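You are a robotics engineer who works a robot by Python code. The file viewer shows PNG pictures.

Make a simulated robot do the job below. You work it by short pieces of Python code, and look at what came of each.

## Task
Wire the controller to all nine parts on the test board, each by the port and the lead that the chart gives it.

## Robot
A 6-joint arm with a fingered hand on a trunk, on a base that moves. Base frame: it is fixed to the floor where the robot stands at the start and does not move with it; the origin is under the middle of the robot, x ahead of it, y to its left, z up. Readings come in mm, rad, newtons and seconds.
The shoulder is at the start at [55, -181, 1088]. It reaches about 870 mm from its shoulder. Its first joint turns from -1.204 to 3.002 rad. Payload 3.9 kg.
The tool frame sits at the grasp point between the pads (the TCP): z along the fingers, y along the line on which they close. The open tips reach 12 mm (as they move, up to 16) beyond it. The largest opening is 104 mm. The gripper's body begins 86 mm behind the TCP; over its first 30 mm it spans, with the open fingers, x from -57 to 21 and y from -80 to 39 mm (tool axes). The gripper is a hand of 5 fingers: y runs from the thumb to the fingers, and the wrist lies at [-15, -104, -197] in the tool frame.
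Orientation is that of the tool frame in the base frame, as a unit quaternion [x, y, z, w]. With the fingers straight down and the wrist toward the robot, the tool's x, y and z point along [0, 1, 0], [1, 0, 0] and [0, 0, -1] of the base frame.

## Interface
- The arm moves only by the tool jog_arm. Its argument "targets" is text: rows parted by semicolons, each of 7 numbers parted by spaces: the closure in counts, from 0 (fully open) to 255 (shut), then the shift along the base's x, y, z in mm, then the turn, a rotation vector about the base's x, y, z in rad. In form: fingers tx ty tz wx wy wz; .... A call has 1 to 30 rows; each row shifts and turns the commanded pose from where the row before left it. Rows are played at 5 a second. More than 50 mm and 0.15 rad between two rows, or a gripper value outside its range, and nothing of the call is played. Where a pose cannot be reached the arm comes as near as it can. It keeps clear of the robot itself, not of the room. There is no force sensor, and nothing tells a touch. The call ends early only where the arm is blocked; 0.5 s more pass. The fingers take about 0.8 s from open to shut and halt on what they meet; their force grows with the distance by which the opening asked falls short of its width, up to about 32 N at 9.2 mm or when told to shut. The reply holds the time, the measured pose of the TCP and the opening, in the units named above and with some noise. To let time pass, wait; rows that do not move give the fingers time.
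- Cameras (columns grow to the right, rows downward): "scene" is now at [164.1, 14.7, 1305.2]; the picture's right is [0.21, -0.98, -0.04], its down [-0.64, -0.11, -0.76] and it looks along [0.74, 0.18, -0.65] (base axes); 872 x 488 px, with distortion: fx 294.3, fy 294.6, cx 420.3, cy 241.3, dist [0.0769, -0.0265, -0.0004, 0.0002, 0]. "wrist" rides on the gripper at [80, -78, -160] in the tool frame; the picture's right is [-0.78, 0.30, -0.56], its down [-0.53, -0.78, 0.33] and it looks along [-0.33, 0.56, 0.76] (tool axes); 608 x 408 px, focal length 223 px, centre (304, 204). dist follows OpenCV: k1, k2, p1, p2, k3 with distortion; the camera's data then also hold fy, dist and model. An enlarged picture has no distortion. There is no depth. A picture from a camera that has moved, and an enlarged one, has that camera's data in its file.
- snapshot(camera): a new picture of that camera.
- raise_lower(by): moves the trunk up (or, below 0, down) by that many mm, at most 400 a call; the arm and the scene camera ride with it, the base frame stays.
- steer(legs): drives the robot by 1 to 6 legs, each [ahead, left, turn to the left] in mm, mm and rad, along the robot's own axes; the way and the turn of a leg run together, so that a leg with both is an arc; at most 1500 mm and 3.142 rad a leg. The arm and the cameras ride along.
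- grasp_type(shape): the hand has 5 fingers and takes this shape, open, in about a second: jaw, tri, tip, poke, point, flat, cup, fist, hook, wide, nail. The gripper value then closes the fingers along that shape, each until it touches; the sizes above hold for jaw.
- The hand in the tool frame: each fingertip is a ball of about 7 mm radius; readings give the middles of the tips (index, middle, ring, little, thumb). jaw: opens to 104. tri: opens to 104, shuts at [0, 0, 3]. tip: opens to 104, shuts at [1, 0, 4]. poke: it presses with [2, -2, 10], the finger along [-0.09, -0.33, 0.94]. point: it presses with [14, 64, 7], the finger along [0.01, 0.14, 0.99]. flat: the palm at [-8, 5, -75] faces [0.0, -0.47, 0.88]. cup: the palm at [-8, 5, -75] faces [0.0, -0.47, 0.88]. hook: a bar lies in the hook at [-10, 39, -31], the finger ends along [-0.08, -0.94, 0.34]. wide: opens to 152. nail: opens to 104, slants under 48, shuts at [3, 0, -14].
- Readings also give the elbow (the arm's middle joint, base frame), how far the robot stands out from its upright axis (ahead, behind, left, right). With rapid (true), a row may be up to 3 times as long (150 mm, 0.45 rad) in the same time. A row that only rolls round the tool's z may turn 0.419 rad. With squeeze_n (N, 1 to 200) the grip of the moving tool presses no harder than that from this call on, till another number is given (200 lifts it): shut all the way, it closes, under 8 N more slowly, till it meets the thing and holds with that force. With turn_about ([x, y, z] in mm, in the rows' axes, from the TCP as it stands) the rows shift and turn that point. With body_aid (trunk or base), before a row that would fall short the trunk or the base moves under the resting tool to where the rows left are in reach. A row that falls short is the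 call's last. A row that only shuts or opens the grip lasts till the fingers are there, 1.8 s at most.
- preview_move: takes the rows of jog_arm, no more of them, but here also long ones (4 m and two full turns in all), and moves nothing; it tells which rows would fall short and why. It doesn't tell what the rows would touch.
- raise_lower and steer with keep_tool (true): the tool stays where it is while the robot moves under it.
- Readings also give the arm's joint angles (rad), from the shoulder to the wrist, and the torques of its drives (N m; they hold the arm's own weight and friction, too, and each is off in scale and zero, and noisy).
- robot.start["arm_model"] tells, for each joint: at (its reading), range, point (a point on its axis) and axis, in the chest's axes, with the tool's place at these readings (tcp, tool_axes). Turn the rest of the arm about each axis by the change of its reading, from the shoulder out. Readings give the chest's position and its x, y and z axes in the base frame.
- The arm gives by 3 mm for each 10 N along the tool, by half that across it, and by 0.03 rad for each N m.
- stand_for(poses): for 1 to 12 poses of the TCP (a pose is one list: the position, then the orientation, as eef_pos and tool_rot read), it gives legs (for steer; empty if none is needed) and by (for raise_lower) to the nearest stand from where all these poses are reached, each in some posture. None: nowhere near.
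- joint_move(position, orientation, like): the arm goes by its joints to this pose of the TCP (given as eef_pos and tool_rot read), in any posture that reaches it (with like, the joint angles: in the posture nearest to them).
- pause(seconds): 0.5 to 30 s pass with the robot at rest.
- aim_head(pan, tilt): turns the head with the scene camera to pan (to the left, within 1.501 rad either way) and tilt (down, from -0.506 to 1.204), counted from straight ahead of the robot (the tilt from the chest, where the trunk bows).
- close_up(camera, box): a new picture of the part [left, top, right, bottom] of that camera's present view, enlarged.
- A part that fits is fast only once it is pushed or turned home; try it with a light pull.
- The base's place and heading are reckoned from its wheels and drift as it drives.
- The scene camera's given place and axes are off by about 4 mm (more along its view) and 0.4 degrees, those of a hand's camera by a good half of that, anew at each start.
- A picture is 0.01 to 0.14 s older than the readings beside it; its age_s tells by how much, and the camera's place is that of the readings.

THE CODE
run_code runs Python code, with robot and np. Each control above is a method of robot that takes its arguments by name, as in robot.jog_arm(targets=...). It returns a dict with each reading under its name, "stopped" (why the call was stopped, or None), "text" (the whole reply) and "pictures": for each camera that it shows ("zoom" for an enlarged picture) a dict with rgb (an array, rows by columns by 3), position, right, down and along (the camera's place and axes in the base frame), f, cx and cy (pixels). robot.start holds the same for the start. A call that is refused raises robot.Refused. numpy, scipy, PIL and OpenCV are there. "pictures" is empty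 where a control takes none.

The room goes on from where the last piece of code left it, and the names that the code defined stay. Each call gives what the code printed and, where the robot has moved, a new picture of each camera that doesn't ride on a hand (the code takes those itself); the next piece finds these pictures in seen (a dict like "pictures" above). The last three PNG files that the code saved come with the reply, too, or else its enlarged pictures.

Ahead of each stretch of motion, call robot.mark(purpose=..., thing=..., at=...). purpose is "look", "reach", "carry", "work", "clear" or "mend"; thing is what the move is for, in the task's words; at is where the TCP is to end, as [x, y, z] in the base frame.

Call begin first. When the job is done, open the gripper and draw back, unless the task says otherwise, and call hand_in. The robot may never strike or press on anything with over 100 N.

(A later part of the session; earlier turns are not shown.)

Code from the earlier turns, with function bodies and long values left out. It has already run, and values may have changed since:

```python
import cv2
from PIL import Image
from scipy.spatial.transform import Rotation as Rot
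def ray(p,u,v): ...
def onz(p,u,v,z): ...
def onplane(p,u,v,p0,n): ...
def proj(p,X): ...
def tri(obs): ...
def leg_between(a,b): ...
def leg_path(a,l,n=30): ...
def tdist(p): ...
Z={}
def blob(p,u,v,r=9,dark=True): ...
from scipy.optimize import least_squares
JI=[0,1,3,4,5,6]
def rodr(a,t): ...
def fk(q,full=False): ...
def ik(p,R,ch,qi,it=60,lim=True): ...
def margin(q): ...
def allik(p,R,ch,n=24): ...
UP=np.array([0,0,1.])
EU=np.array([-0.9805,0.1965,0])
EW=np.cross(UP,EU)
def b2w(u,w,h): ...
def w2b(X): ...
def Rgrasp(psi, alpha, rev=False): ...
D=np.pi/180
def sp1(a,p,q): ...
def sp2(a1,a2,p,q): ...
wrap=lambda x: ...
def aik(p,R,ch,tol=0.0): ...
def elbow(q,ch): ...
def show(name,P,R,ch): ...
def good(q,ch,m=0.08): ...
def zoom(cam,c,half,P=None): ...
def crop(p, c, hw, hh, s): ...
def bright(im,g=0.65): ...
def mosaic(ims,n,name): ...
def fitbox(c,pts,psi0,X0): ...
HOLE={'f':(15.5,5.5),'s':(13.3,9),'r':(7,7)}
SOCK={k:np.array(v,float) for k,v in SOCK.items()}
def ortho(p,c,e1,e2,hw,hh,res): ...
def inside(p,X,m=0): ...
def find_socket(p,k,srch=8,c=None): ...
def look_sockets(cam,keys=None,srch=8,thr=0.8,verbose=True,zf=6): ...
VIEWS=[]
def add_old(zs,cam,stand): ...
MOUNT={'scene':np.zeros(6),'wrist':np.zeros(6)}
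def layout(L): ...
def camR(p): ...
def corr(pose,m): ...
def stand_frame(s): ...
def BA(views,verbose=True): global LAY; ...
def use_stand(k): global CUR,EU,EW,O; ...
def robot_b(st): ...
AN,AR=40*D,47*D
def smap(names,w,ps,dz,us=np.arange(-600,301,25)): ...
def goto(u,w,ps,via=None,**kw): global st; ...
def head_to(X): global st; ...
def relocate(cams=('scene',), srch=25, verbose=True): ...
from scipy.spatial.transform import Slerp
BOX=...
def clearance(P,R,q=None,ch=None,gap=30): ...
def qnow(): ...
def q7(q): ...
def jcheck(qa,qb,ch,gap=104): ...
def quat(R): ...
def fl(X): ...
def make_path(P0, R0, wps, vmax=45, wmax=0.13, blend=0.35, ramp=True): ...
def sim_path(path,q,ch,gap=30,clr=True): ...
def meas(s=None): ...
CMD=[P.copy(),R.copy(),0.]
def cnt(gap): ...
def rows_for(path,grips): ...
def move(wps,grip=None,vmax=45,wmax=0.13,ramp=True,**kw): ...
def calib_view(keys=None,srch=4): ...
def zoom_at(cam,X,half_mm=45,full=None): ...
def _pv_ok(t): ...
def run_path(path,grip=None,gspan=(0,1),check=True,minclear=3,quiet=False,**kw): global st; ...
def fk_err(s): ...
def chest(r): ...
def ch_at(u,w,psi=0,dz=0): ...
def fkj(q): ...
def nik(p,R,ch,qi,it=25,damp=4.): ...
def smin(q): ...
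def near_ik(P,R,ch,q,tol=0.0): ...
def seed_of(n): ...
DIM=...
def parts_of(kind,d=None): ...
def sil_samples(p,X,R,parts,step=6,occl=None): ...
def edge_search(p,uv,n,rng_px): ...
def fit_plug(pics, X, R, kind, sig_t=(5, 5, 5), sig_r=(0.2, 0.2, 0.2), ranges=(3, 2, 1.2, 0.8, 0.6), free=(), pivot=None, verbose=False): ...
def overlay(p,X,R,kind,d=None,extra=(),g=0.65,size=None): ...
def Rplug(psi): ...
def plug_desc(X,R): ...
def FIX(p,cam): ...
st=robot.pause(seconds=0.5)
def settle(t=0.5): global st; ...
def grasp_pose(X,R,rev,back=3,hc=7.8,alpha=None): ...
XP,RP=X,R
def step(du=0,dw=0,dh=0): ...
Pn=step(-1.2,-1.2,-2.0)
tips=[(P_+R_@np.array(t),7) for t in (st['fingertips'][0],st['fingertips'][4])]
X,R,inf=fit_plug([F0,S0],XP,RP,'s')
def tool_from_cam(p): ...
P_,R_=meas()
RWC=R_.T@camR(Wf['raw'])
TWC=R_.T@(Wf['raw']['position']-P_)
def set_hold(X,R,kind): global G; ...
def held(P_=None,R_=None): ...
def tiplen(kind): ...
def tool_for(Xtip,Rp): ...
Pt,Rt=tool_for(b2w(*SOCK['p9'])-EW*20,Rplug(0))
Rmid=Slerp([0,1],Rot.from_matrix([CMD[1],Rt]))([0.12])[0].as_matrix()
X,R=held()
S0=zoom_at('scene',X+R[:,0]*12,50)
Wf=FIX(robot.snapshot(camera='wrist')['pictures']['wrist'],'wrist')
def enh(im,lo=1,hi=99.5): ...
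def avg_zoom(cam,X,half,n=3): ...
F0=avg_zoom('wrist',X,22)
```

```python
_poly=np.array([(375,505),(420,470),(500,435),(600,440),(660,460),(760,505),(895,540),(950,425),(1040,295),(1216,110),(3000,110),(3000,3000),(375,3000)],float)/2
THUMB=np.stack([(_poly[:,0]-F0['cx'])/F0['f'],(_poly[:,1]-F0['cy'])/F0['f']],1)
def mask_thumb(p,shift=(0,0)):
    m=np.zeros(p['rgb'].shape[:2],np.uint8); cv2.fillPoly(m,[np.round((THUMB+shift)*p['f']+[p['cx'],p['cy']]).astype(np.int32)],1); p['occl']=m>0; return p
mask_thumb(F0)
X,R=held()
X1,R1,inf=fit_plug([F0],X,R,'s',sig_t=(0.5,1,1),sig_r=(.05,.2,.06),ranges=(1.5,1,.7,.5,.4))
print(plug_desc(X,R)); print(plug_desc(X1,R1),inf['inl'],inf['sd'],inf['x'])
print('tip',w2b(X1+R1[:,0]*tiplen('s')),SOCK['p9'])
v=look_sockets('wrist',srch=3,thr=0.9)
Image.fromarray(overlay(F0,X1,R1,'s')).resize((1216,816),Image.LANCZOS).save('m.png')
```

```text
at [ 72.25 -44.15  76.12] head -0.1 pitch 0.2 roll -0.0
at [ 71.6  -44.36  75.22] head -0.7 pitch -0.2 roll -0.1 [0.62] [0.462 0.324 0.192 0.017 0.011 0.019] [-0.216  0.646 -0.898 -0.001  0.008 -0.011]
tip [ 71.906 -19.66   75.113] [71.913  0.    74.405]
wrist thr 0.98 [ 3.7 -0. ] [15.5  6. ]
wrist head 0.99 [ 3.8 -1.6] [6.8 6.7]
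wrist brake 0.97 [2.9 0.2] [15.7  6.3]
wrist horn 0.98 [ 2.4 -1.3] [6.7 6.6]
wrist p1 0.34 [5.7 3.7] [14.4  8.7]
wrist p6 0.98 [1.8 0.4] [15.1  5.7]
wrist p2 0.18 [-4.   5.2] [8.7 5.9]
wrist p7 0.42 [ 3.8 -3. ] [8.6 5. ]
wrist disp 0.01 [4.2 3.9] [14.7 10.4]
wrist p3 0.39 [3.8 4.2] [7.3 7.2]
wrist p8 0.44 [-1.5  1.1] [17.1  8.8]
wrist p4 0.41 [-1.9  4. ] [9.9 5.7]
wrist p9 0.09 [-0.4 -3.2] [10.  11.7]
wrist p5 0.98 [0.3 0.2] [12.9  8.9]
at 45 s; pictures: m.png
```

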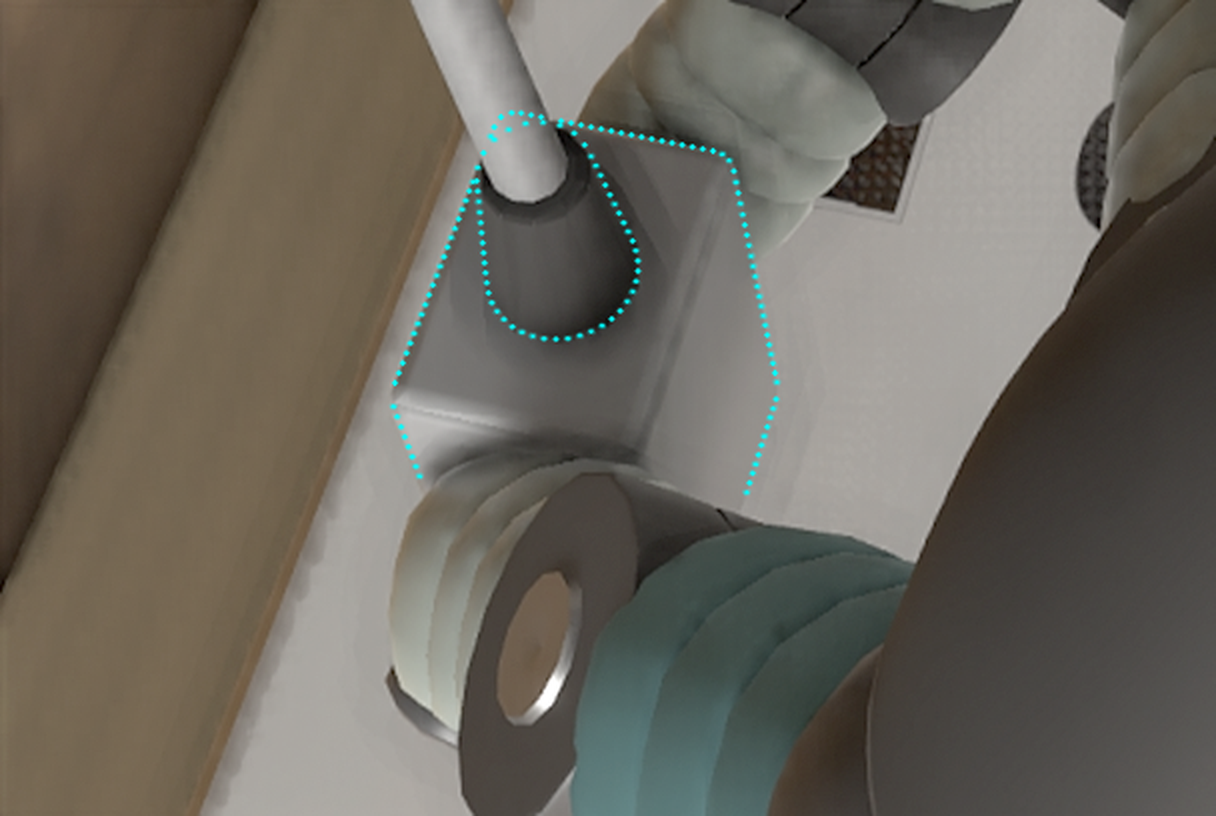

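```python
def local_fix(v,st_=0.7,sr=0.0015):
    # correction (camera frame) that makes this view agree with the board model
    c,R=corr(v['pose'],MOUNT[v['cam']]); ks=list(v['obs'])
    if not ks: return (lambda X:X),np.eye(3),None
    Xs=np.array([b2w(*SOCK[k]) for k in ks]); ob=np.array([v['obs'][k] for k in ks])
    def res(m):
        X=(Xs-c-R@m[:3])@(R@Rot.from_rotvec(m[3:]).as_matrix()); return np.r_[((X[:,:2]/X[:,2:]-ob)/0.0004).ravel(),m[:3]/st_,m[3:]/sr]
    s=least_squares(res,np.zeros(6),x_scale=[1,1,1,.002,.002,.002],loss='soft_l1',f_scale=2); m=s.x
    Rd=R@Rot.from_rotvec(m[3:]).as_matrix()@R.T; c2=c+R@m[:3]
    return (lambda X:c2+Rd@(X-c)),Rd,(m,float(np.sqrt((s.fun[:-6]**2).mean())))
v['stand']=CUR; VIEWS.append(v)
for j in (7,8,9,10): VIEWS[j]['w']=0.7
BA(VIEWS); use_stand(CUR)
F0=FIX(F0,'wrist')
X1,R1,inf=fit_plug([F0],X1,R1,'s',sig_t=(0.3,1,1),sig_r=(.05,.2,.06),ranges=(1.,.7,.5,.4))
f_,Rd,info=local_fix(v); print(info)
tip=X1+R1[:,0]*tiplen('s'); print(plug_desc(X1,R1),'tip',w2b(tip),'local',w2b(f_(tip)),SOCK['p9'])
```

```text
scene [-1.655 -2.036 -1.39   1.64  -0.398  3.488] sd [0.808 0.667 0.499 0.926 0.97  0.66 ]
wrist [-0.083  1.76  -3.419  2.579 -4.653 -0.609] sd [0.429 0.402 0.265 0.709 0.619 0.453]
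lay [-299.982 -149.976   -0.008  149.916  299.871 -327.89  -211.877  211.922  327.916   47.969  246.216   63.326  129.274   73.306   11.929   11.916] sd [0.2 0.1 0.1 0.1 0.3 0.3 0.2 0.2 0.3 0.  0.4 0.5 0.5 0.5 0.2 0.2]
stands {0: array([855.839, 163.892,   2.963]), 1: array([856.092, 162.785,   2.964])} [0.537 0.569 0.001 0.285 0.356 0.001]
0 scene 0 18 rms 0.28 [ 0.03  0.    0.07 -0.04 -0.03 -0.05]
1 wrist 0 15 rms 0.12 [-0.24  0.    0.02  0.01 -2.1  -0.91]
2 scene 0 18 rms 0.19 [ 0.07 -0.04  0.02  0.02  0.27  0.09]
3 scene 0 18 rms 0.39 [ 0.01  0.06  0.08 -0.26  0.21  0.05]
4 wrist 0 8 rms 0.24 [-0.13  0.2   0.16 -2.39 -1.02 -0.03]
5 scene 1 16 rms 0.47 [-0.12 -0.03 -0.18  0.31 -0.47 -0.05]
6 wrist 1 13 rms 0.24 [ 0.18 -0.08  0.03  0.67  0.7   1.43]
7 wrist 1 4 rms 0.21 [ 0.35  0.16  0.19 -0.5   0.98  0.07]
8 wrist 1 15 rms 0.15 [-0.79  0.04 -0.29 -0.02 -1.42 -1.11]
9 wrist 1 8 rms 0.24 [ 0.91 -0.02  0.21  0.03  1.47 -0.02]
10 wrist 1 6 rms 0.32 [ 0.07 -0.28 -0.1   0.87 -0.37  0.17]
11 wrist 1 6 rms 0.36 [-0.21 -0.03 -0.29  0.41  0.94  0.45]
(array([-0.347, -0.114, -0.354,  0.   ,  0.001,  0.   ]), 0.15182376302060918)
at [ 71.73 -45.33  74.05] head -0.6 pitch -0.6 roll -1.0 tip [ 72.013 -20.638  73.776] local [ 72.123 -21.006  73.756] [71.954  0.    73.306]
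at 45 s; pictures: none, as the robot has not moved
```

```python
HT=1.4
def hold_now(X,R,pic,kind):
    # plug pose in the tool frame, through the wrist picture it was measured in
    global G
    P_,R_=tool_from_cam(pic); G=dict(X=R_.T@(X-P_),R=R_.T@R,kind=kind)
def wpic(): return FIX(robot.snapshot(camera='wrist')['pictures']['wrist'],'wrist')
def held(P_=None,R_=None):
    if P_ is None: P_,R_=tool_from_cam(wpic())
    return P_+R_@G['X'],R_@G['R']
hold_now(X1,R1,F0,'s')
LOC=f_(tip)-tip
def tip_now():
    X,R=held(); return X+R[:,0]*tiplen(G['kind'])+LOC,R
def aim(k,depth):
    # commanded pose that puts the nose on the socket's axis, depth mm past the face
    t,R=tip_now(); return CMD[0]+(b2w(*SOCK[k])+EW*depth-t)
robot.mark(purpose='work',thing='grey plug into port 9',at=fl(aim('p9',12)))
move([(aim('p9',-3),CMD[1])],vmax=8)
settle()
t,R=tip_now(); print('tip',w2b(t)-SOCK['p9'],plug_desc(*held()))
X,R=held();F0=mask_thumb(avg_zoom('wrist',X,30,2))
X1,R1,inf=fit_plug([F0],X,R,'s',sig_t=(0.3,1,1),sig_r=(.05,.2,.06),ranges=(1.,.7,.5,.4)); print(inf['x'],inf['inl'])
v=look_sockets('wrist',keys=['p5','p6','p1','horn','brake','disp','p7'],srch=3,thr=0.9,verbose=False); f_,Rd,info=local_fix(v); print(list(v['obs']),info)
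tip=X1+R1[:,0]*tiplen('s'); print('tip',w2b(tip)-SOCK['p9'],'local',w2b(f_(tip))-SOCK['p9'])
Image.fromarray(overlay(F0,X1,R1,'s')).save('m.png')
```

```text
sim True 5 margin 0.8 dq 0.03 clear 25 ('ttip', 'ctrl') q [ 0.09  0.8   1.64  1.31 -0.81 -1.65]
t 46.5 at [ 73.1 -33.5  76.5] err [ 0.4  1.1 -0.5] [-0. -2. -1.] gap 15.4 None ["joints allow a turn about the tool's z of: [0.873, -1.571]"] q [ 0.09  0.81  1.64  1.32 -0.8  -1.65]
settled [ 73.  -33.5  76.7] err [ 0.3  1.1 -0.3] [-0. -2. -1.] gap 15.4 [1.6, 13.7, 2.8] [0.8, -13.1, 1.5]
tip [ 0.104 -2.568 -0.796] at [ 71.65 -26.9   72.8 ] head -0.7 pitch -0.6 roll -0.9
[-0.055  0.444 -0.271  0.019 -0.012  0.011] [0.62]
['brake', 'horn', 'p1', 'p6', 'p5'] (array([-0.159, -0.116, -0.284,  0.001,  0.   ,  0.   ]), 0.20008972848910964)
tip [-0.721 -2.249 -0.767] local [-0.799 -2.63  -0.815]
at 47 s; pictures: scene, m.png
```

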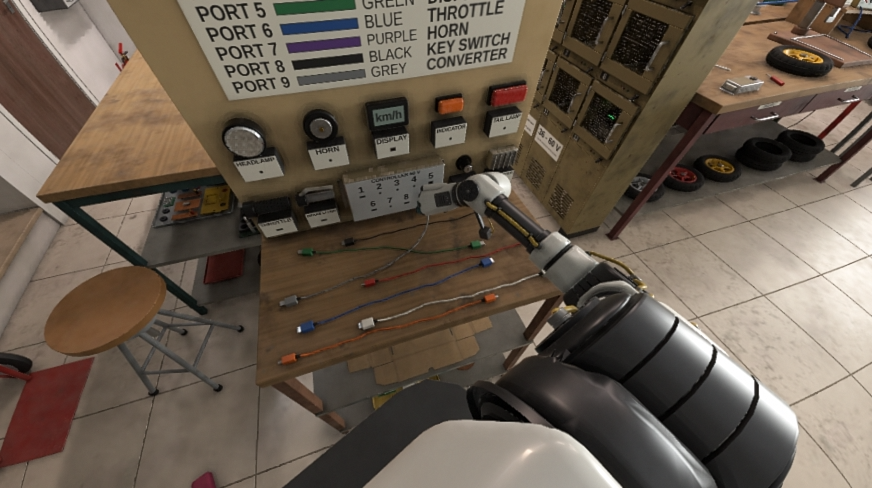

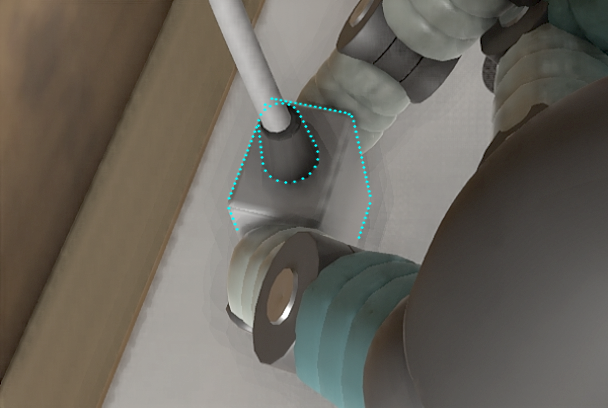

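```python
hold_now(X1,R1,F0,'s'); LOC=f_(tip)-tip
P0_=CMD[0].copy()
path=[(step(0.5,0.5,0.7),CMD[1]),(step(0.5,2,0.7),CMD[1]),(step(0.5,4,0.7),CMD[1]),(step(0.5,6,0.7),CMD[1]),(step(0.5,8,0.7),CMD[1])]
print(st['joint torques'])
run_path(path,check=False); settle(); print(st['joint torques'])
def check_hold(name='m.png',half=30,sig_t=(1.5,1,1)):
    X,R=held();F=avg_zoom('wrist',X,half,2)
    F=mask_thumb(F)
    X,R=held(*tool_from_cam(F))
    X1,R1,inf=fit_plug([F],X,R,G['kind'],sig_t=sig_t,sig_r=(.05,.2,.06),ranges=(2,1.3,1.,.7,.5,.4)); print('slip',inf['x'].round(3),inf['inl'])
    if name: Image.fromarray(overlay(F,X1,R1,G['kind'])).save(name)
    return X1,R1,F
X1,R1,F0=check_hold(); print('tip',w2b(X1+R1[:,0]*tiplen('s')+LOC)-SOCK['p9'],plug_desc(X1,R1))
```

```text
[10.33, 12.0, -0.02, 5.53, -0.32, 0.74, 0.04]
t 48.3 at [ 75.1 -27.8  77.9] err [ 1.9 -1.1  0.2] [-0. -2. -1.] gap 15.4 None ["joints allow a turn about the tool's z of: [0.873, -1.571]"] q [ 0.12  0.79  1.61  1.31 -0.83 -1.67]
settled [ 75.1 -27.7  77.8] err [ 1.9 -1.   0.1] [-0. -2. -1.] gap 15.4 [1.6, 13.7, 2.8] [0.8, -13.1, 1.5]
[12.11, 11.78, -0.07, 5.38, -0.51, 1.16, -0.06]
slip [-0.585 -0.154  0.118  0.004 -0.004  0.002] [0.66]
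tip [-0.791  2.463  0.403] at [ 71.28 -21.86  73.62] head 0.1 pitch 0.3 roll 0.5
at 49 s; pictures: scene, m.png
```

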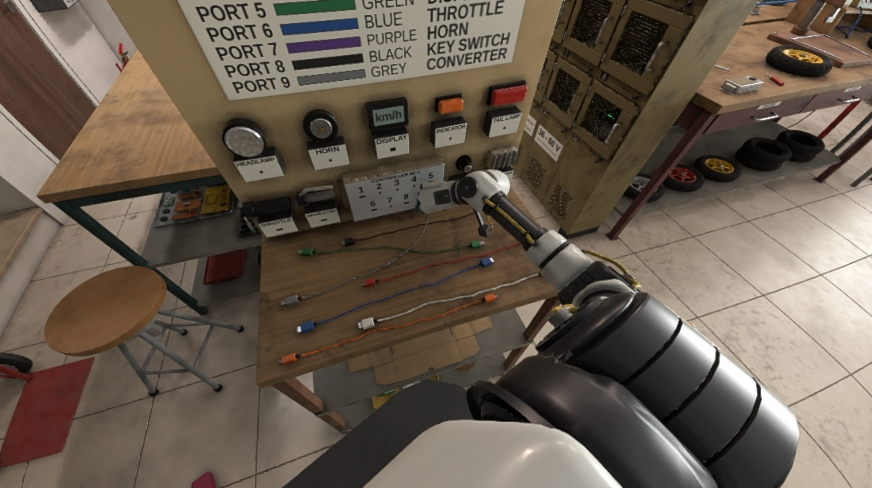

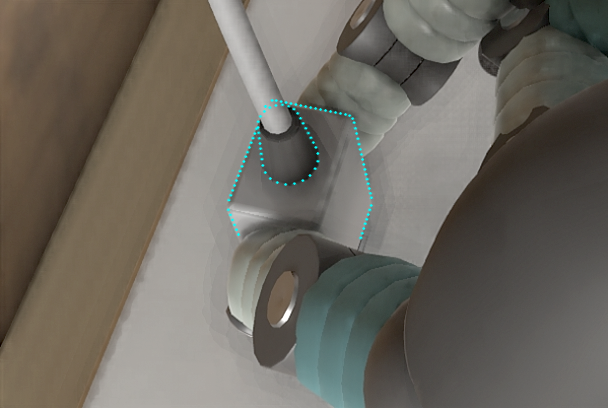

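```python
for i in range(4):
    P_,R_=tool_from_cam(wpic()); print(w2b(P_),1000*Rot.from_matrix(R_@CMD[1].T).as_rotvec())
print(w2b(meas()[0]),w2b(CMD[0]))
v=look_sockets('wrist',keys=['p5','p6','p1','horn','brake','disp','p7'],srch=3,thr=0.9,verbose=False); f_,Rd,info=local_fix(v,2,0.005); print(list(v['obs']),info)
tip=X1+R1[:,0]*tiplen('s'); print('tip',w2b(tip)-SOCK['p9'],'local',w2b(f_(tip))-SOCK['p9'])
F1=avg_zoom('wrist',b2w(*SOCK['p9']),12,3)
im=np.ascontiguousarray(enh(F1['rgb']))
a,b=HOLE['s']; 
cs=proj(F1,np.array([b2w(*SOCK['p9'])+EU*a/2*i+UP*b/2*j for i,j in((1,1),(1,-1),(-1,-1),(-1,1))])); cv2.polylines(im,[np.round(cs).astype(np.int32)],True,(255,0,0),1)
Image.fromarray(im).save('m.png')
```

```text
[ 71.995 -26.442  77.888] [-4.241 -0.253 -2.917]
[ 71.995 -26.442  77.888] [-4.241 -0.253 -2.917]
[ 71.995 -26.442  77.888] [-4.241 -0.253 -2.917]
[ 71.995 -26.442  77.888] [-4.241 -0.253 -2.917]
[ 75.073 -27.666  77.8  ] [ 73.176 -26.626  77.66 ]
['brake', 'horn', 'p1', 'p6', 'p7', 'p5'] (array([ 0.038,  0.661, -0.579,  0.001, -0.002, -0.   ]), 0.3317571423724957)
tip [-0.713  2.844  0.451] local [0.044 2.644 0.246]
at 49 s; pictures: m.png
```

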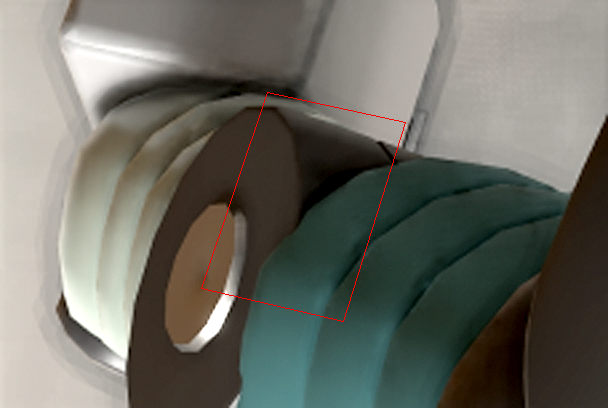

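```python
LOC=f_(tip)-tip
run_path([(step(0,d,0),CMD[1]) for d in (2,4.5,7,9.5,12)],check=False); settle(); print(st['joint torques'])
def report(k,keys=None,name='m.png'):
    X1,R1,F=check_hold(name)
    v=look_sockets('wrist',keys=keys,srch=3,thr=0.9,verbose=False); f_,Rd,info=local_fix(v,1.5,0.003)
    tip=X1+R1[:,0]*tiplen(G['kind']); print('tip',(w2b(tip)-SOCK[k]).round(2),'local',(w2b(f_(tip))-SOCK[k]).round(2),plug_desc(X1,R1),list(v['obs']))
    P_,R_=tool_from_cam(F); e=f_(P_)-CMD[0]; print('tool-cmd',np.array([e@EU,e@EW,e[2]]).round(1))
    return X1,R1,F,f_,tip
X1,R1,F0,f_,tip=report('p9',['p5','p6','p1','horn','brake','disp','p7'])
```

```text
t 50.3 at [ 72.8 -19.4  77.3] err [-0.4 -4.8 -0.4] [ 1. -2.  2.] gap 15.9 None ["joints allow a turn about the tool's z of: [0.873, -1.571]"] q [ 0.17  0.77  1.55  1.31 -0.86 -1.7 ]
settled [ 72.8 -19.1  77.3] err [-0.3 -4.5 -0.4] [ 2. -2. -1.] gap 15.9 [1.6, 13.7, 2.8] [1.9, -13.0, 2.5]
[14.38, 12.03, -0.35, 5.14, -0.91, 2.19, -0.23]
slip [-1.011  0.189 -0.283  0.029 -0.007 -0.027] [0.67]
tip [ 0.15 12.05 -1.09] local [-0.48 12.08  0.11] at [ 71.5  -12.64  72.13] head -1.4 pitch 0.2 roll 1.9 ['brake', 'horn', 'p1', 'p6', 'p7', 'disp']
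tool-cmd [-1.2 -2.1  0.3]
at 51 s; pictures: scene, m.png
```

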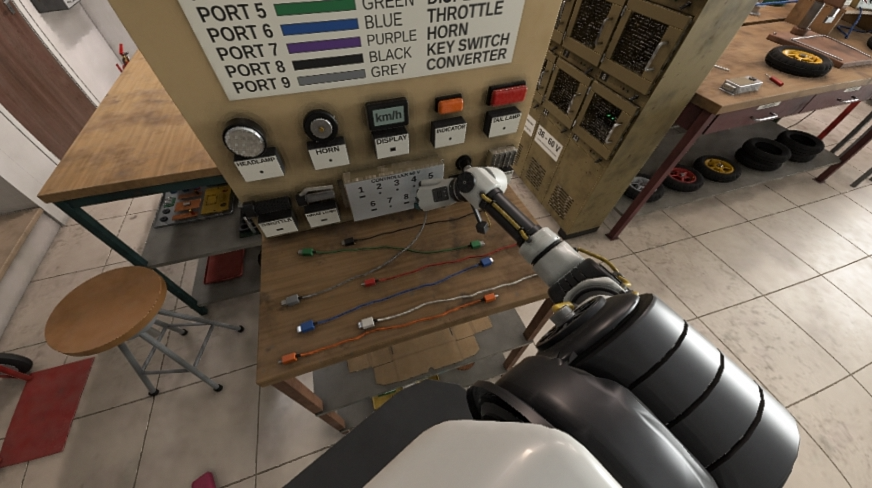

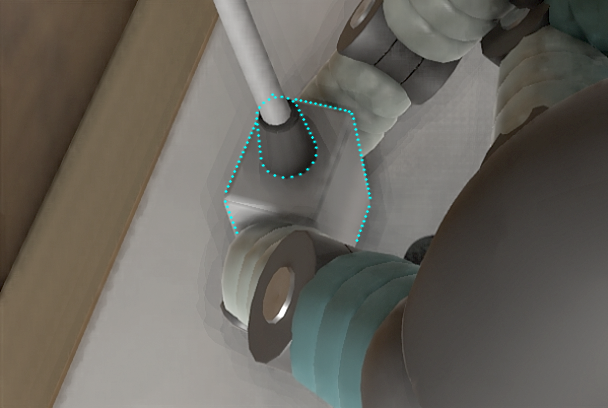

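```python
TAU0=np.array([10.33,12.0,-0.02,5.53,-0.32,0.74,0.04])[JI]
def force(tau0,s=None):
    s=s or st; q=np.array(s['joint angles'])[JI]; a,B,pts,axs=fkj(q); c=chest(s)
    J=np.cross(axs,a-pts)/1000; w=np.array([1,1,1.5,4,4,4.]); d=np.array(s['joint torques'])[JI]-tau0
    F=c[1]@np.linalg.lstsq(J*w[:,None],d*w,rcond=None)[0]; return np.array([F@EU,F@EW,F[2]]).round(1)
print('force',force(TAU0))
run_path([(step(0,d,0),CMD[1]) for d in (1.5,3)],check=False); settle(); print('force',force(TAU0))
X1,R1,F0,f_,tip=report('p9',['p5','p6','p1','horn','brake','disp','p7'],None)
run_path([(step(0,-d,0),CMD[1]) for d in (3,6,8.5)],check=False); settle(); print('force',force(TAU0))
X1,R1,F0,f_,tip=report('p9',['p5','p6','p1','horn','brake','disp','p7'])
```

```text
force [-1.1 11.3 -2. ]
t 51.7 at [ 73.2 -17.2  78.1] err [ 0.  -5.6  0.4] [ 6. -2.  2.] gap 15.8 None ["joints allow a turn about the tool's z of: [0.873, -1.571]"] q [ 0.18  0.76  1.55  1.31 -0.87 -1.71]
settled [ 73.2 -17.2  78.1] err [ 0.  -5.6  0.4] [ 6. -2.  2.] gap 15.8 [1.6, 13.7, 2.8] [1.9, -13.0, 2.5]
force [-1.7 14.9 -1. ]
slip [-1.032  0.109 -0.283  0.027 -0.006 -0.012] [0.67]
tip [-0.52 12.1  -0.34] local [-0.55 12.52  0.08] at [ 71.16 -12.6   72.97] head -0.6 pitch -0.0 roll 1.8 ['brake', 'horn', 'p1', 'p6', 'p7', 'disp']
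tool-cmd [-1.  -4.7  0.4]
t 53.2 at [ 72.7 -18.8  77.4] err [-0.5  1.4 -0.3] [-2. -3.  1.] gap 15.5 None ["joints allow a turn about the tool's z of: [0.873, -1.571]"] q [ 0.15  0.78  1.57  1.31 -0.85 -1.69]
settled [ 72.7 -18.9  77.4] err [-0.5  1.3 -0.3] [-2. -3.  1.] gap 15.5 [1.6, 13.7, 2.8] [0.0, -12.3, 2.0]
force [-2.7  1.3  1.1]
slip [-0.058 -0.382  0.357  0.01   0.01   0.004] [0.67]
tip [-0.87 10.52  0.49] local [-0.32 11.94  0.15] at [ 71.12 -14.17  74.05] head 0.1 pitch -0.6 roll 0.8 ['brake', 'horn', 'p1', 'p6', 'p7', 'disp']
tool-cmd [-1.   2.3  0.1]
at 54 s; pictures: scene, m.png
```

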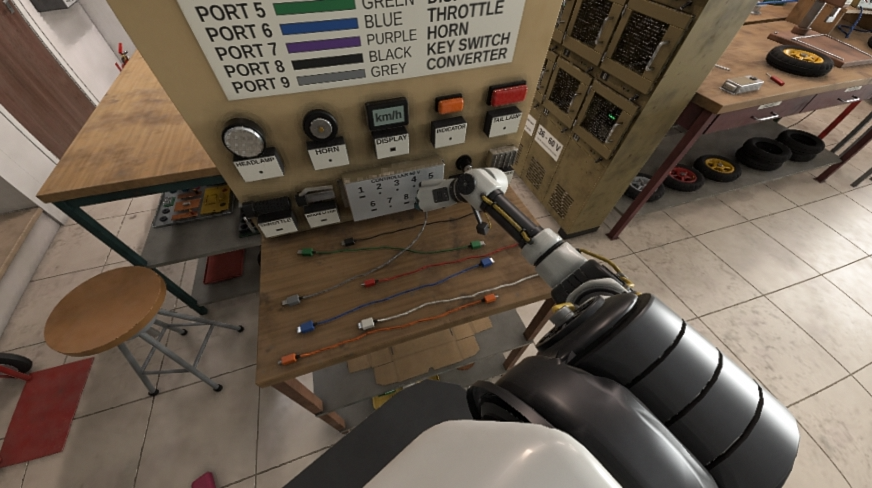

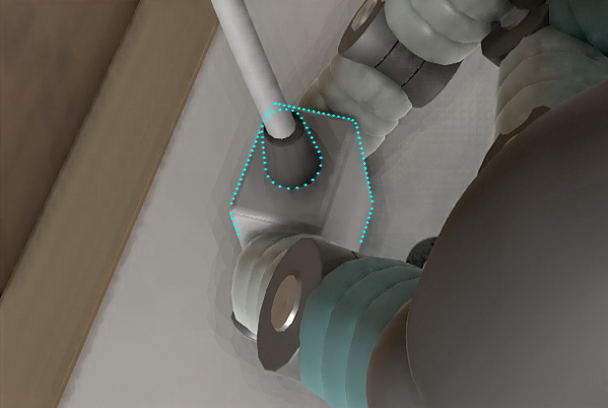

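```python
run_path([(step(0,-d,0),CMD[1]) for d in (1.5,3)],check=False); settle(); print('force',force(TAU0))
X1,R1,F0,f_,tip=report('p9',['p5','p6','p1','horn','brake','disp','p7'])
```

```text
t 54.4 at [ 73.1 -19.2  77.4] err [-0.   4.  -0.3] [-2. -1. -3.] gap 15.4 None ["joints allow a turn about the tool's z of: [0.873, -1.571]"] q [ 0.14  0.78  1.58  1.31 -0.84 -1.69]
settled [ 73.1 -19.2  77.5] err [-0.   4.  -0.2] [-2. -1. -3.] gap 15.4 [1.6, 13.7, 2.8] [-0.9, -13.3, 1.3]
force [-2.2 -4.1  1.7]
slip [ 0.501 -0.467  0.765 -0.02   0.011  0.024] [0.68]
tip [-0.88 11.57 -1.63] local [-0.33 11.71  0.16] at [ 71.59 -13.12  71.91] head 1.2 pitch -0.6 roll -0.9 ['brake', 'horn', 'p1', 'p6', 'p7', 'disp']
tool-cmd [-0.7  4.5 -0.4]
at 55 s; pictures: scene, m.png
```

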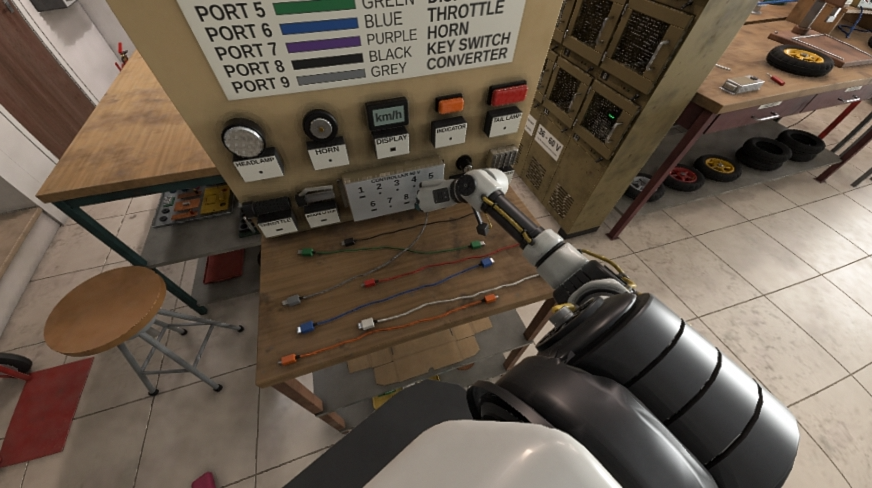

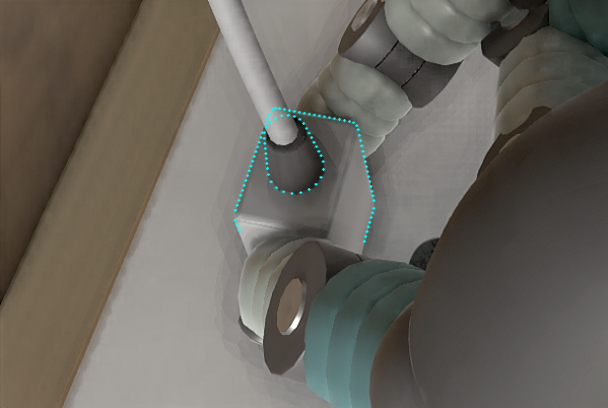

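```python
robot.mark(purpose='clear',thing='grey plug in port 9',at=fl(step(0,-30,40)))
g=cnt(31)
path=[(step(0,2.5,0),CMD[1])]*3+make_path(step(0,2.5,0),CMD[1],[(step(0,-30,42),CMD[1])],vmax=25)
run_path(path,grip=[225,200,g]+[g]*(len(path)-3),check=False); settle()
zb=FIX(Z['B'],'scene');zw=FIX(Z['w1'],'wrist');_c=CUR;use_stand(0)
for n,a,b in [('fin tl',(703,285),(432,214)),('fin tr',(788,282),(480,267)),('fin bl',(695,333),(385,258)),('fin br',(770,333),(432,308)),('key',(624,312),(342,174)),('conv box tl',(683,347),(366,267)),('conv box br',(753,392),(378,357)),('ctrl tr',(555,273),(308,62)),('ctrl br',(533,399),(208,198))]:
    X,e=tri([(zb,*a),(zw,*b)]); print(n,w2b(X).round(),np.round(e,1))
use_stand(_c)
F=zoom_at('wrist',b2w(*SOCK['p9'])-EW*15,35); S0=zoom_at('scene',b2w(313,-38,8),36)
Xp=b2w(*SOCK['p9'])-EW*13
KB=b2w(313,-38,8)
X,R,inf=fit_plug([S0],KB,Rplug(-90*D),'f',sig_t=(5,5,0.01),sig_r=(.002,.002,.2),ranges=(4,3,2,1.2,.8,.6)); print(plug_desc(X,R),inf['inl'])
mosaic([overlay(F,Xp,Rplug(0),'s'),overlay(S0,X,R,'f',g=0.5)],2,'m.png')
```

```text
t 57.5 at [ 73.5 -53.5 120.3] err [ 0.4 -0.4  0.6] [-3. -2. -1.] gap 29.3 None ["joints allow a turn about the tool's z of: [0.873, -1.745]"] q [-0.02  0.97  1.81  1.33 -0.73 -1.47]
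settled [ 73.7 -53.4 119.9] err [ 0.5 -0.3  0.2] [ 1. -1. -2.] gap 29.3 [0.4, 21.7, 3.6] [0.2, -24.3, 3.0]
fin tl [300.  46. 156.] [5.2 5.2]
fin tr [354.  -2. 175.] [1.8 1.8]
fin bl [296.  23. 111.] [2.8 2.8]
fin br [357.  -1. 122.] [1.6 1.6]
key [211.   8. 140.] [1.6 1.6]
conv box tl [292.  30.  91.] [1.9 1.9]
conv box br [361.  -5.  55.] [0.3 0.3]
ctrl tr [133.   2. 181.] [0.1 0.1]
ctrl br [132.  -7.  49.] [1.4 1.4]
at [313.94 -43.12   8.  ] head -68.8 pitch 0.0 roll 0.0 [0.15]
at 58 s; pictures: scene, m.png
```

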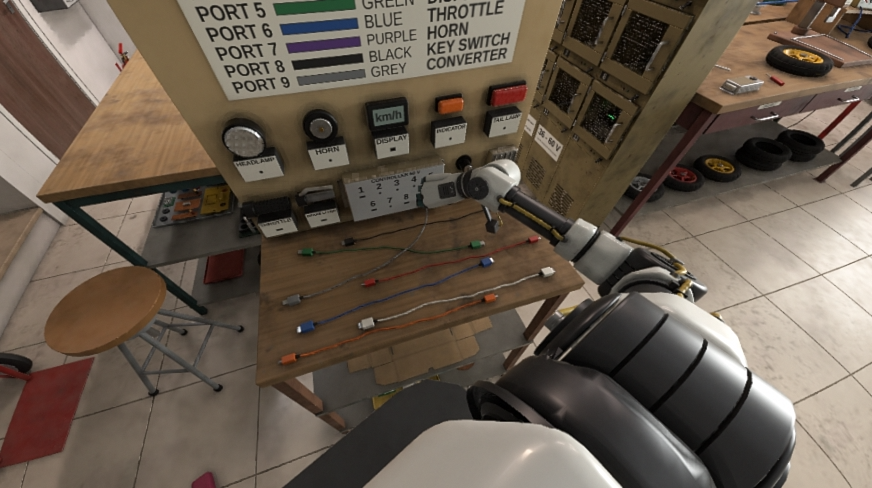

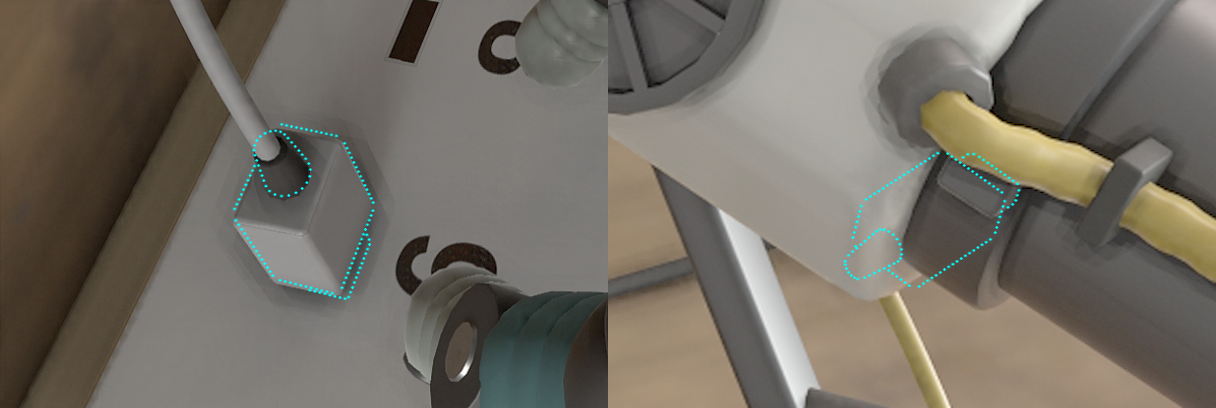

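```python
BOX['lowR2']=((168,385),(8,45),(100,180)); BOX['lowL2']=((-385,-168),(0,45),(100,180)); BOX['ctrl']=((-134,134),(0,45),(45,183)); BOX['table']=((-395,395),(-356,200),(-900,HT))
DONE={'p9':'grey'}
BOX['pl_p9']=((63,81),(-37,0),(66,80))
Rh=Rgrasp(-90*D,AR,True); Ph=b2w(300,-56,52)
robot.mark(purpose='reach',thing='right plug of the black lead',at=fl(Ph))
Rm=Slerp([0,1],Rot.from_matrix([CMD[1],Rh]))([0.8])[0].as_matrix()
move([(b2w(262,-66,100),Rm),(Ph,Rh)],grip=cnt(36)); settle()
F=zoom_at('wrist',KB,32); S0=zoom_at('scene',KB,36); S1=zoom_at('scene',KB+UP*60,130)
mosaic([overlay(F,KB,Rplug(-90*D),'f',g=0.5),overlay(S0,KB,Rplug(-90*D),'f',g=0.5),wpic()['rgb'],bright(S1['rgb'][40:448,132:740])],2,'m.png')
```

```text
sim True 14 margin 0.65 dq 0.24 clear 24 ('mcp1', 'lowR2') q [ 0.19  0.59  1.27 -0.35 -1.02  0.19]
t 61.4 at [298.4 -55.4  51.4] err [-1.6  0.6 -0.6] [-4. -4.  5.] gap 33.4 None ["joints allow a turn about the tool's z of: [1.396, -1.571]"] q [ 0.19  0.59  1.27 -0.35 -1.01  0.2 ]
settled [298.5 -55.2  51.6] err [-1.5  0.8 -0.4] [-4. -4.  5.] gap 33.4 [0.0, 25.0, 4.0] [-0.5, -26.1, 2.8]
at 62 s; pictures: scene, m.png
```

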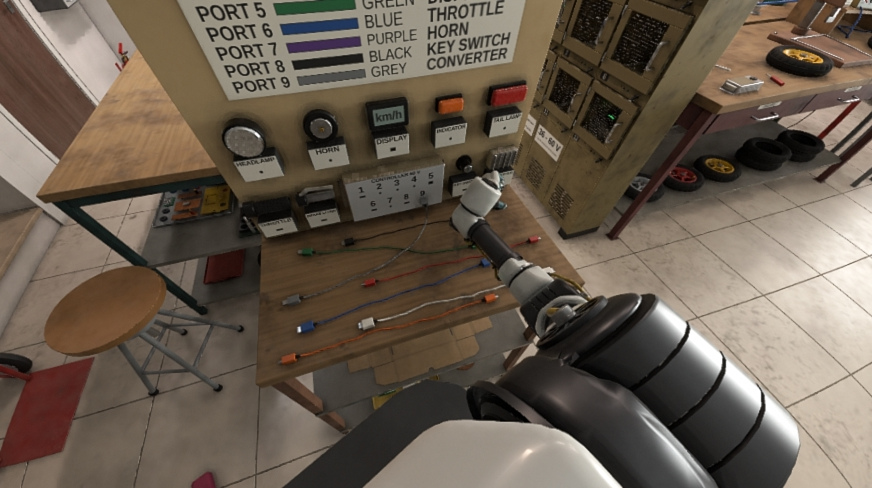

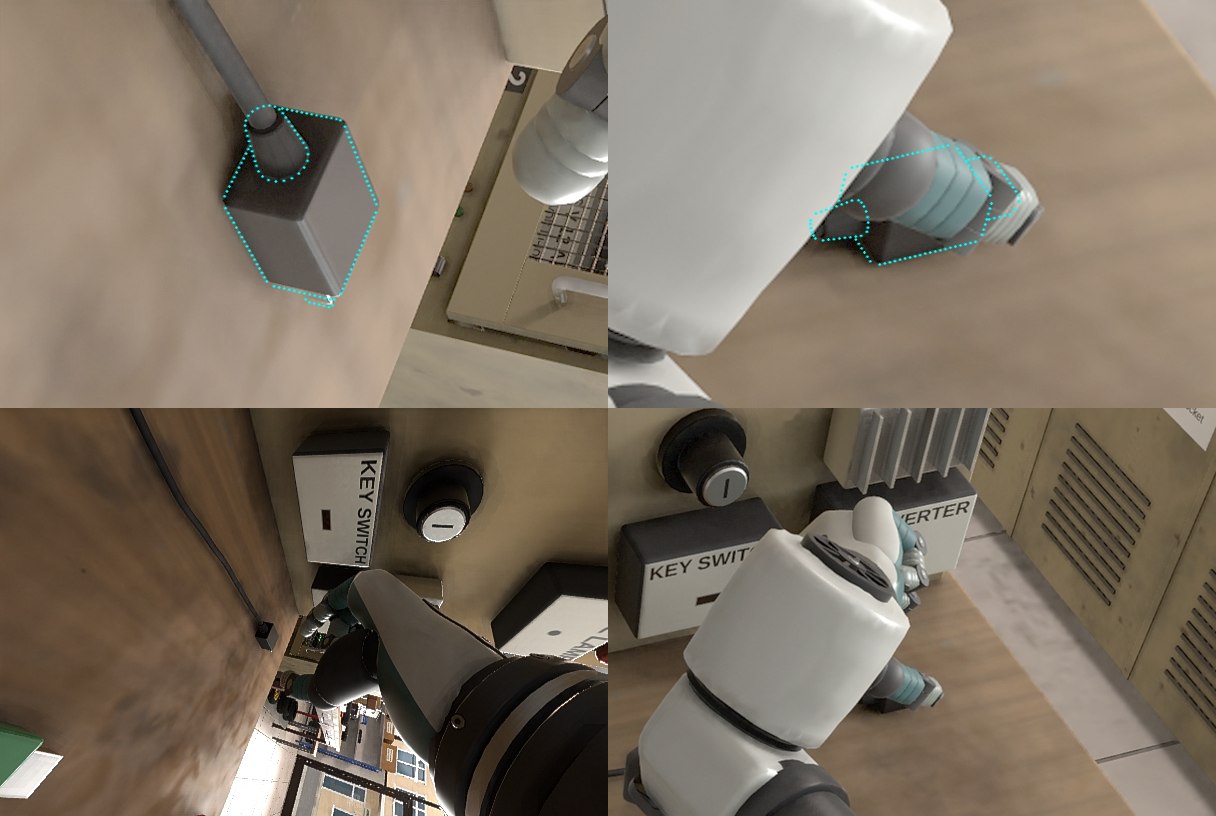

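```python
X,R,inf=fit_plug([F],KB,Rplug(-90*D),'f',sig_t=(1,3,0.7),sig_r=(.005,.005,.2),ranges=(2,1.2,.8,.6,.5),free=('W','H','b0','b1')); print(plug_desc(X,R),inf['inl'],inf['dim'])
XP,RP=X,R
PP=np.array([0.6,0.0,3.0])
def tool_true():
    return tool_from_cam(wpic())
def descend(XP,RP,rev,lat=0,hc=7.8,back=3,alpha=None,via=None,grip=None,**kw):
    Pg,Rg=grasp_pose(XP,RP,rev,back,hc,alpha); Pg=Pg+lat*RP[:,1]
    move((via or [])+[(Pg+UP*2.0,Rg)],vmax=20,grip=grip,**kw); settle(); return Pg,Rg
Pg,Rg=grasp_pose(XP,RP,True); robot.mark(purpose='reach',thing='right plug of the black lead',at=fl(Pg))
Pg,Rg=descend(XP,RP,True,lat=-3,via=[(Pg-EW*6+UP*22,Rg)])
def precheck(XP,RP,kind,rev,name='m.png'):
    F=zoom_at('wrist',XP,32); S0=zoom_at('scene',XP,40)
    X,R,inf=fit_plug([F],XP,RP,kind,sig_t=(1,2,1.5),sig_r=(.005,.005,.05),ranges=(2.5,1.5,1,.6,.5))
    P_,R_=tool_from_cam(F); tips=[(P_+R_@np.array(t),7) for t in (st['fingertips'][0],st['fingertips'][4])]
    rel=[R.T@(t[0]-X) for t in tips]; print(plug_desc(X,R),inf['inl'],'tips rel. to plug',np.round(rel,1).tolist(),'pinch',(R.T@(P_+R_@PP-X)).round(1))
    if name: mosaic([overlay(F,X,R,kind,None,tips,g=0.55),overlay(S0,X,R,kind,None,tips,g=0.55)],2,name)
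    return X,R,R.T@(P_+R_@PP-X)
X,R,rel=precheck(XP,RP,'f',True)
```

```text
at [313.23 -37.46   7.91] head -89.2 pitch -0.1 roll 0.0 [0.81] {'L': 26, 'W': np.float64(18.55839027995145), 'H': np.float64(13.439421161631897), 'nl': 9, 'nw': 14, 'nh': 4.5, 'b0': np.float64(4.061721656268482), 'b1': np.float64(2.9363151076699063)}
sim True 4 margin 0.95 dq 0.09 clear 10 ('mcp4', 'lowR2') q [ 0.27  0.55  1.04 -0.43 -0.85  0.24]
t 63.7 at [307.9 -40.6  14.6] err [-0.6 -0.   0.9] [-2. -2. -1.] gap 33.4 None ["joints allow a turn about the tool's z of: [1.047, -1.222]"] q [ 0.27  0.55  1.05 -0.43 -0.85  0.24]
settled [308.1 -40.5  14.9] err [-0.4 -0.   1.2] [-2. -2. -1.] gap 33.4 [0.0, 25.0, 4.0] [-0.5, -26.1, 2.8]
at [312.37 -38.06   7.77] head -89.3 pitch 0.0 roll 0.1 [0.75] tips rel. to plug [[-1.7, 23.8, 4.4], [-2.3, -27.3, 5.6]] pinch [-2.9 -1.2  4.6]
at 64 s; pictures: scene, m.png
```

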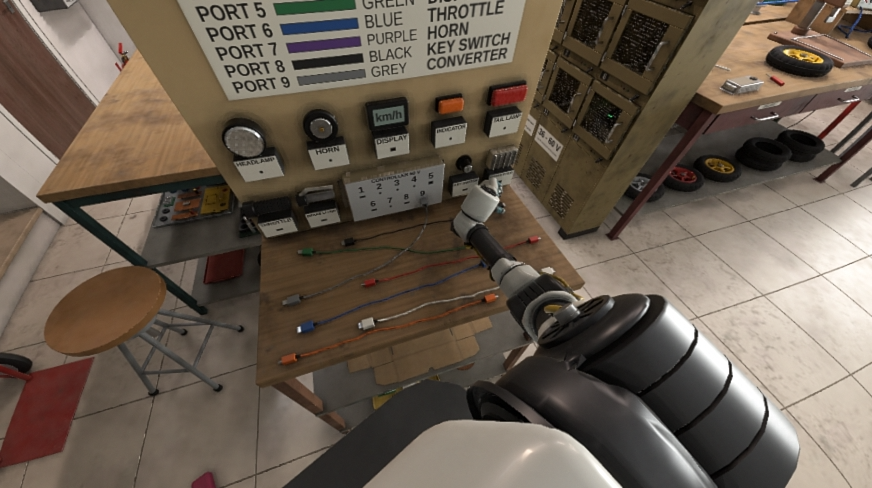

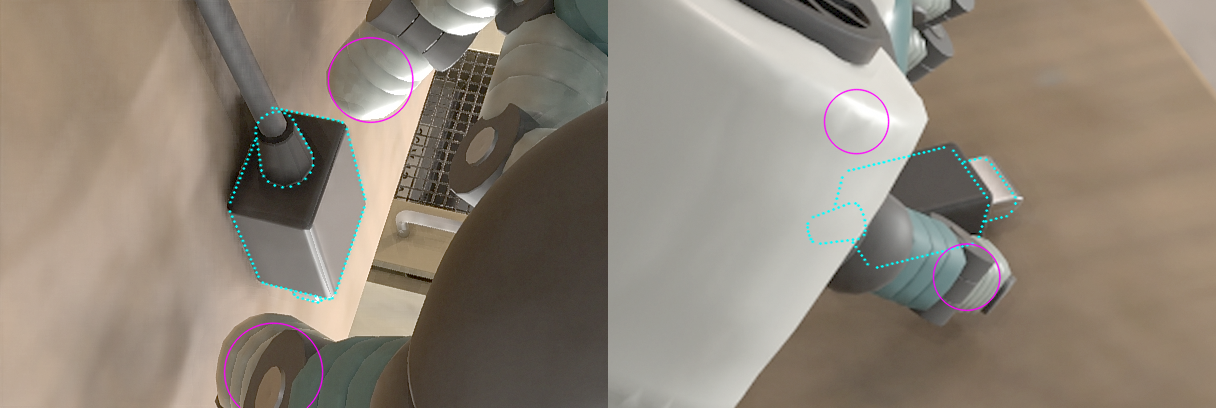

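```python
DIM['f'].update(W=18.5,H=13.4,b0=4.05,b1=2.93)
def pinch(X,R,rel,kind,want=(-3.5,None,1.0),name=None):
    d=R[:,0]*(want[0]-rel[0])+UP*(want[2]-rel[2])+(0 if want[1] is None else R[:,1]*(want[1]-rel[1]))
    Pn=CMD[0]+d; g=CMD[2]; gc=cnt(DIM[kind]['W'])
    run_path([(Pn,CMD[1])]*5,grip=[g,(g+gc)/2,gc-5,gc+18,255],check=False,quiet=True); settle()
def hand_mask_scene(p,extra=0):
    P_,R_=tool_true(); m=np.zeros(p['rgb'].shape[:2],np.uint8); Xp,_=held(P_,R_) if 'G' in globals() else (P_,0)
    ti,tt=np.array(st['fingertips'][0]),np.array(st['fingertips'][4])
    chains=[[(ti,8),((4,28,-12),9),((6,32,-32),10),((10,29,-70),12)],[(tt,9),(tt+[2,-14,-14],10),((6,-38,-45),13),((6,-35,-80),22)],[((-10,25,-21),10),((-9,0,-28),9)],[((-28,22,-26),10),((-26,-3,-36),9)],[((-44,20,-42),10),((-40,-5,-46),9)],[((-46,27,-80),13),((10,29,-70),13)],[((-15,-10,-110),42),((-15,-55,-140),44),((-15,-104,-197),52)]]
    for c in chains:
        for (a,ra),(b,rb) in zip(c[:-1],c[1:]):
            for t in np.linspace(0,1,8):
                X=P_+R_@(np.array(a,float)*(1-t)+np.array(b,float)*t); z=(X-p['position'])@p['along']
                if z<20: continue
                uv=proj(p,X); cv2.circle(m,(int(uv[0]),int(uv[1])),int((ra*(1-t)+rb*t+extra)*p['f']/z),1,-1)
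    p['occl']=m>0; return p
def measure_hold(X,R,kind,rev,name='m.png',sig_t=(1.5,3,1.5),sig_r=(.05,.1,.1),scene=True,ranges=(3,2,1.3,1.,.7,.5,.4)):
    F=avg_zoom('wrist',X,30,2); pics=[F]
    if rev: mask_thumb(F)
    else: mask_tips(F)
    if scene: S0=hand_mask_scene(zoom_at('scene',X,40)); S0['wt']=0.6; pics.append(S0)
    X1,R1,inf=fit_plug(pics,X,R,kind,sig_t=sig_t,sig_r=sig_r,ranges=ranges)
    hold_now(X1,R1,F,kind); print('hold',plug_desc(X1,R1),inf['inl'],inf['n'],'in tool',G['X'].round(1))
    if name: mosaic([overlay(p,X1,R1,kind,g=0.55) for p in pics],2,name)
    return X1,R1
robot.mark(purpose='reach',thing='right plug of the black lead',at=fl(step(0,0,-3.6)))
pinch(X,R,rel,'f')
P_,R_=tool_true(); Xe=X+R[:,1]*(R[:,1]@(P_+R_@PP-X))
X1,R1=measure_hold(Xe,R,'f',True)
```

```text
t 66.1 at [306.1 -39.2  12.3] err [-1.8  1.4  2.2] [-3. -2. -3.] gap 18.5 None ["joints allow a turn about the tool's z of: [1.047, -1.222]"] q [ 0.27  0.55  1.03 -0.44 -0.84  0.25]
settled [307.5 -40.1  12.4] err [-0.3  0.4  2.3] [-2. -2. -1.] gap 17.4 [1.5, 14.3, 3.1] [-0.3, -13.1, 2.4]
hold at [313.32 -39.76   8.85] head -88.7 pitch 0.0 roll -1.6 [0.72, 0.35] [78, 52] in tool [-1.9  0.3  6.6]
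at 67 s; pictures: scene, m.png
```

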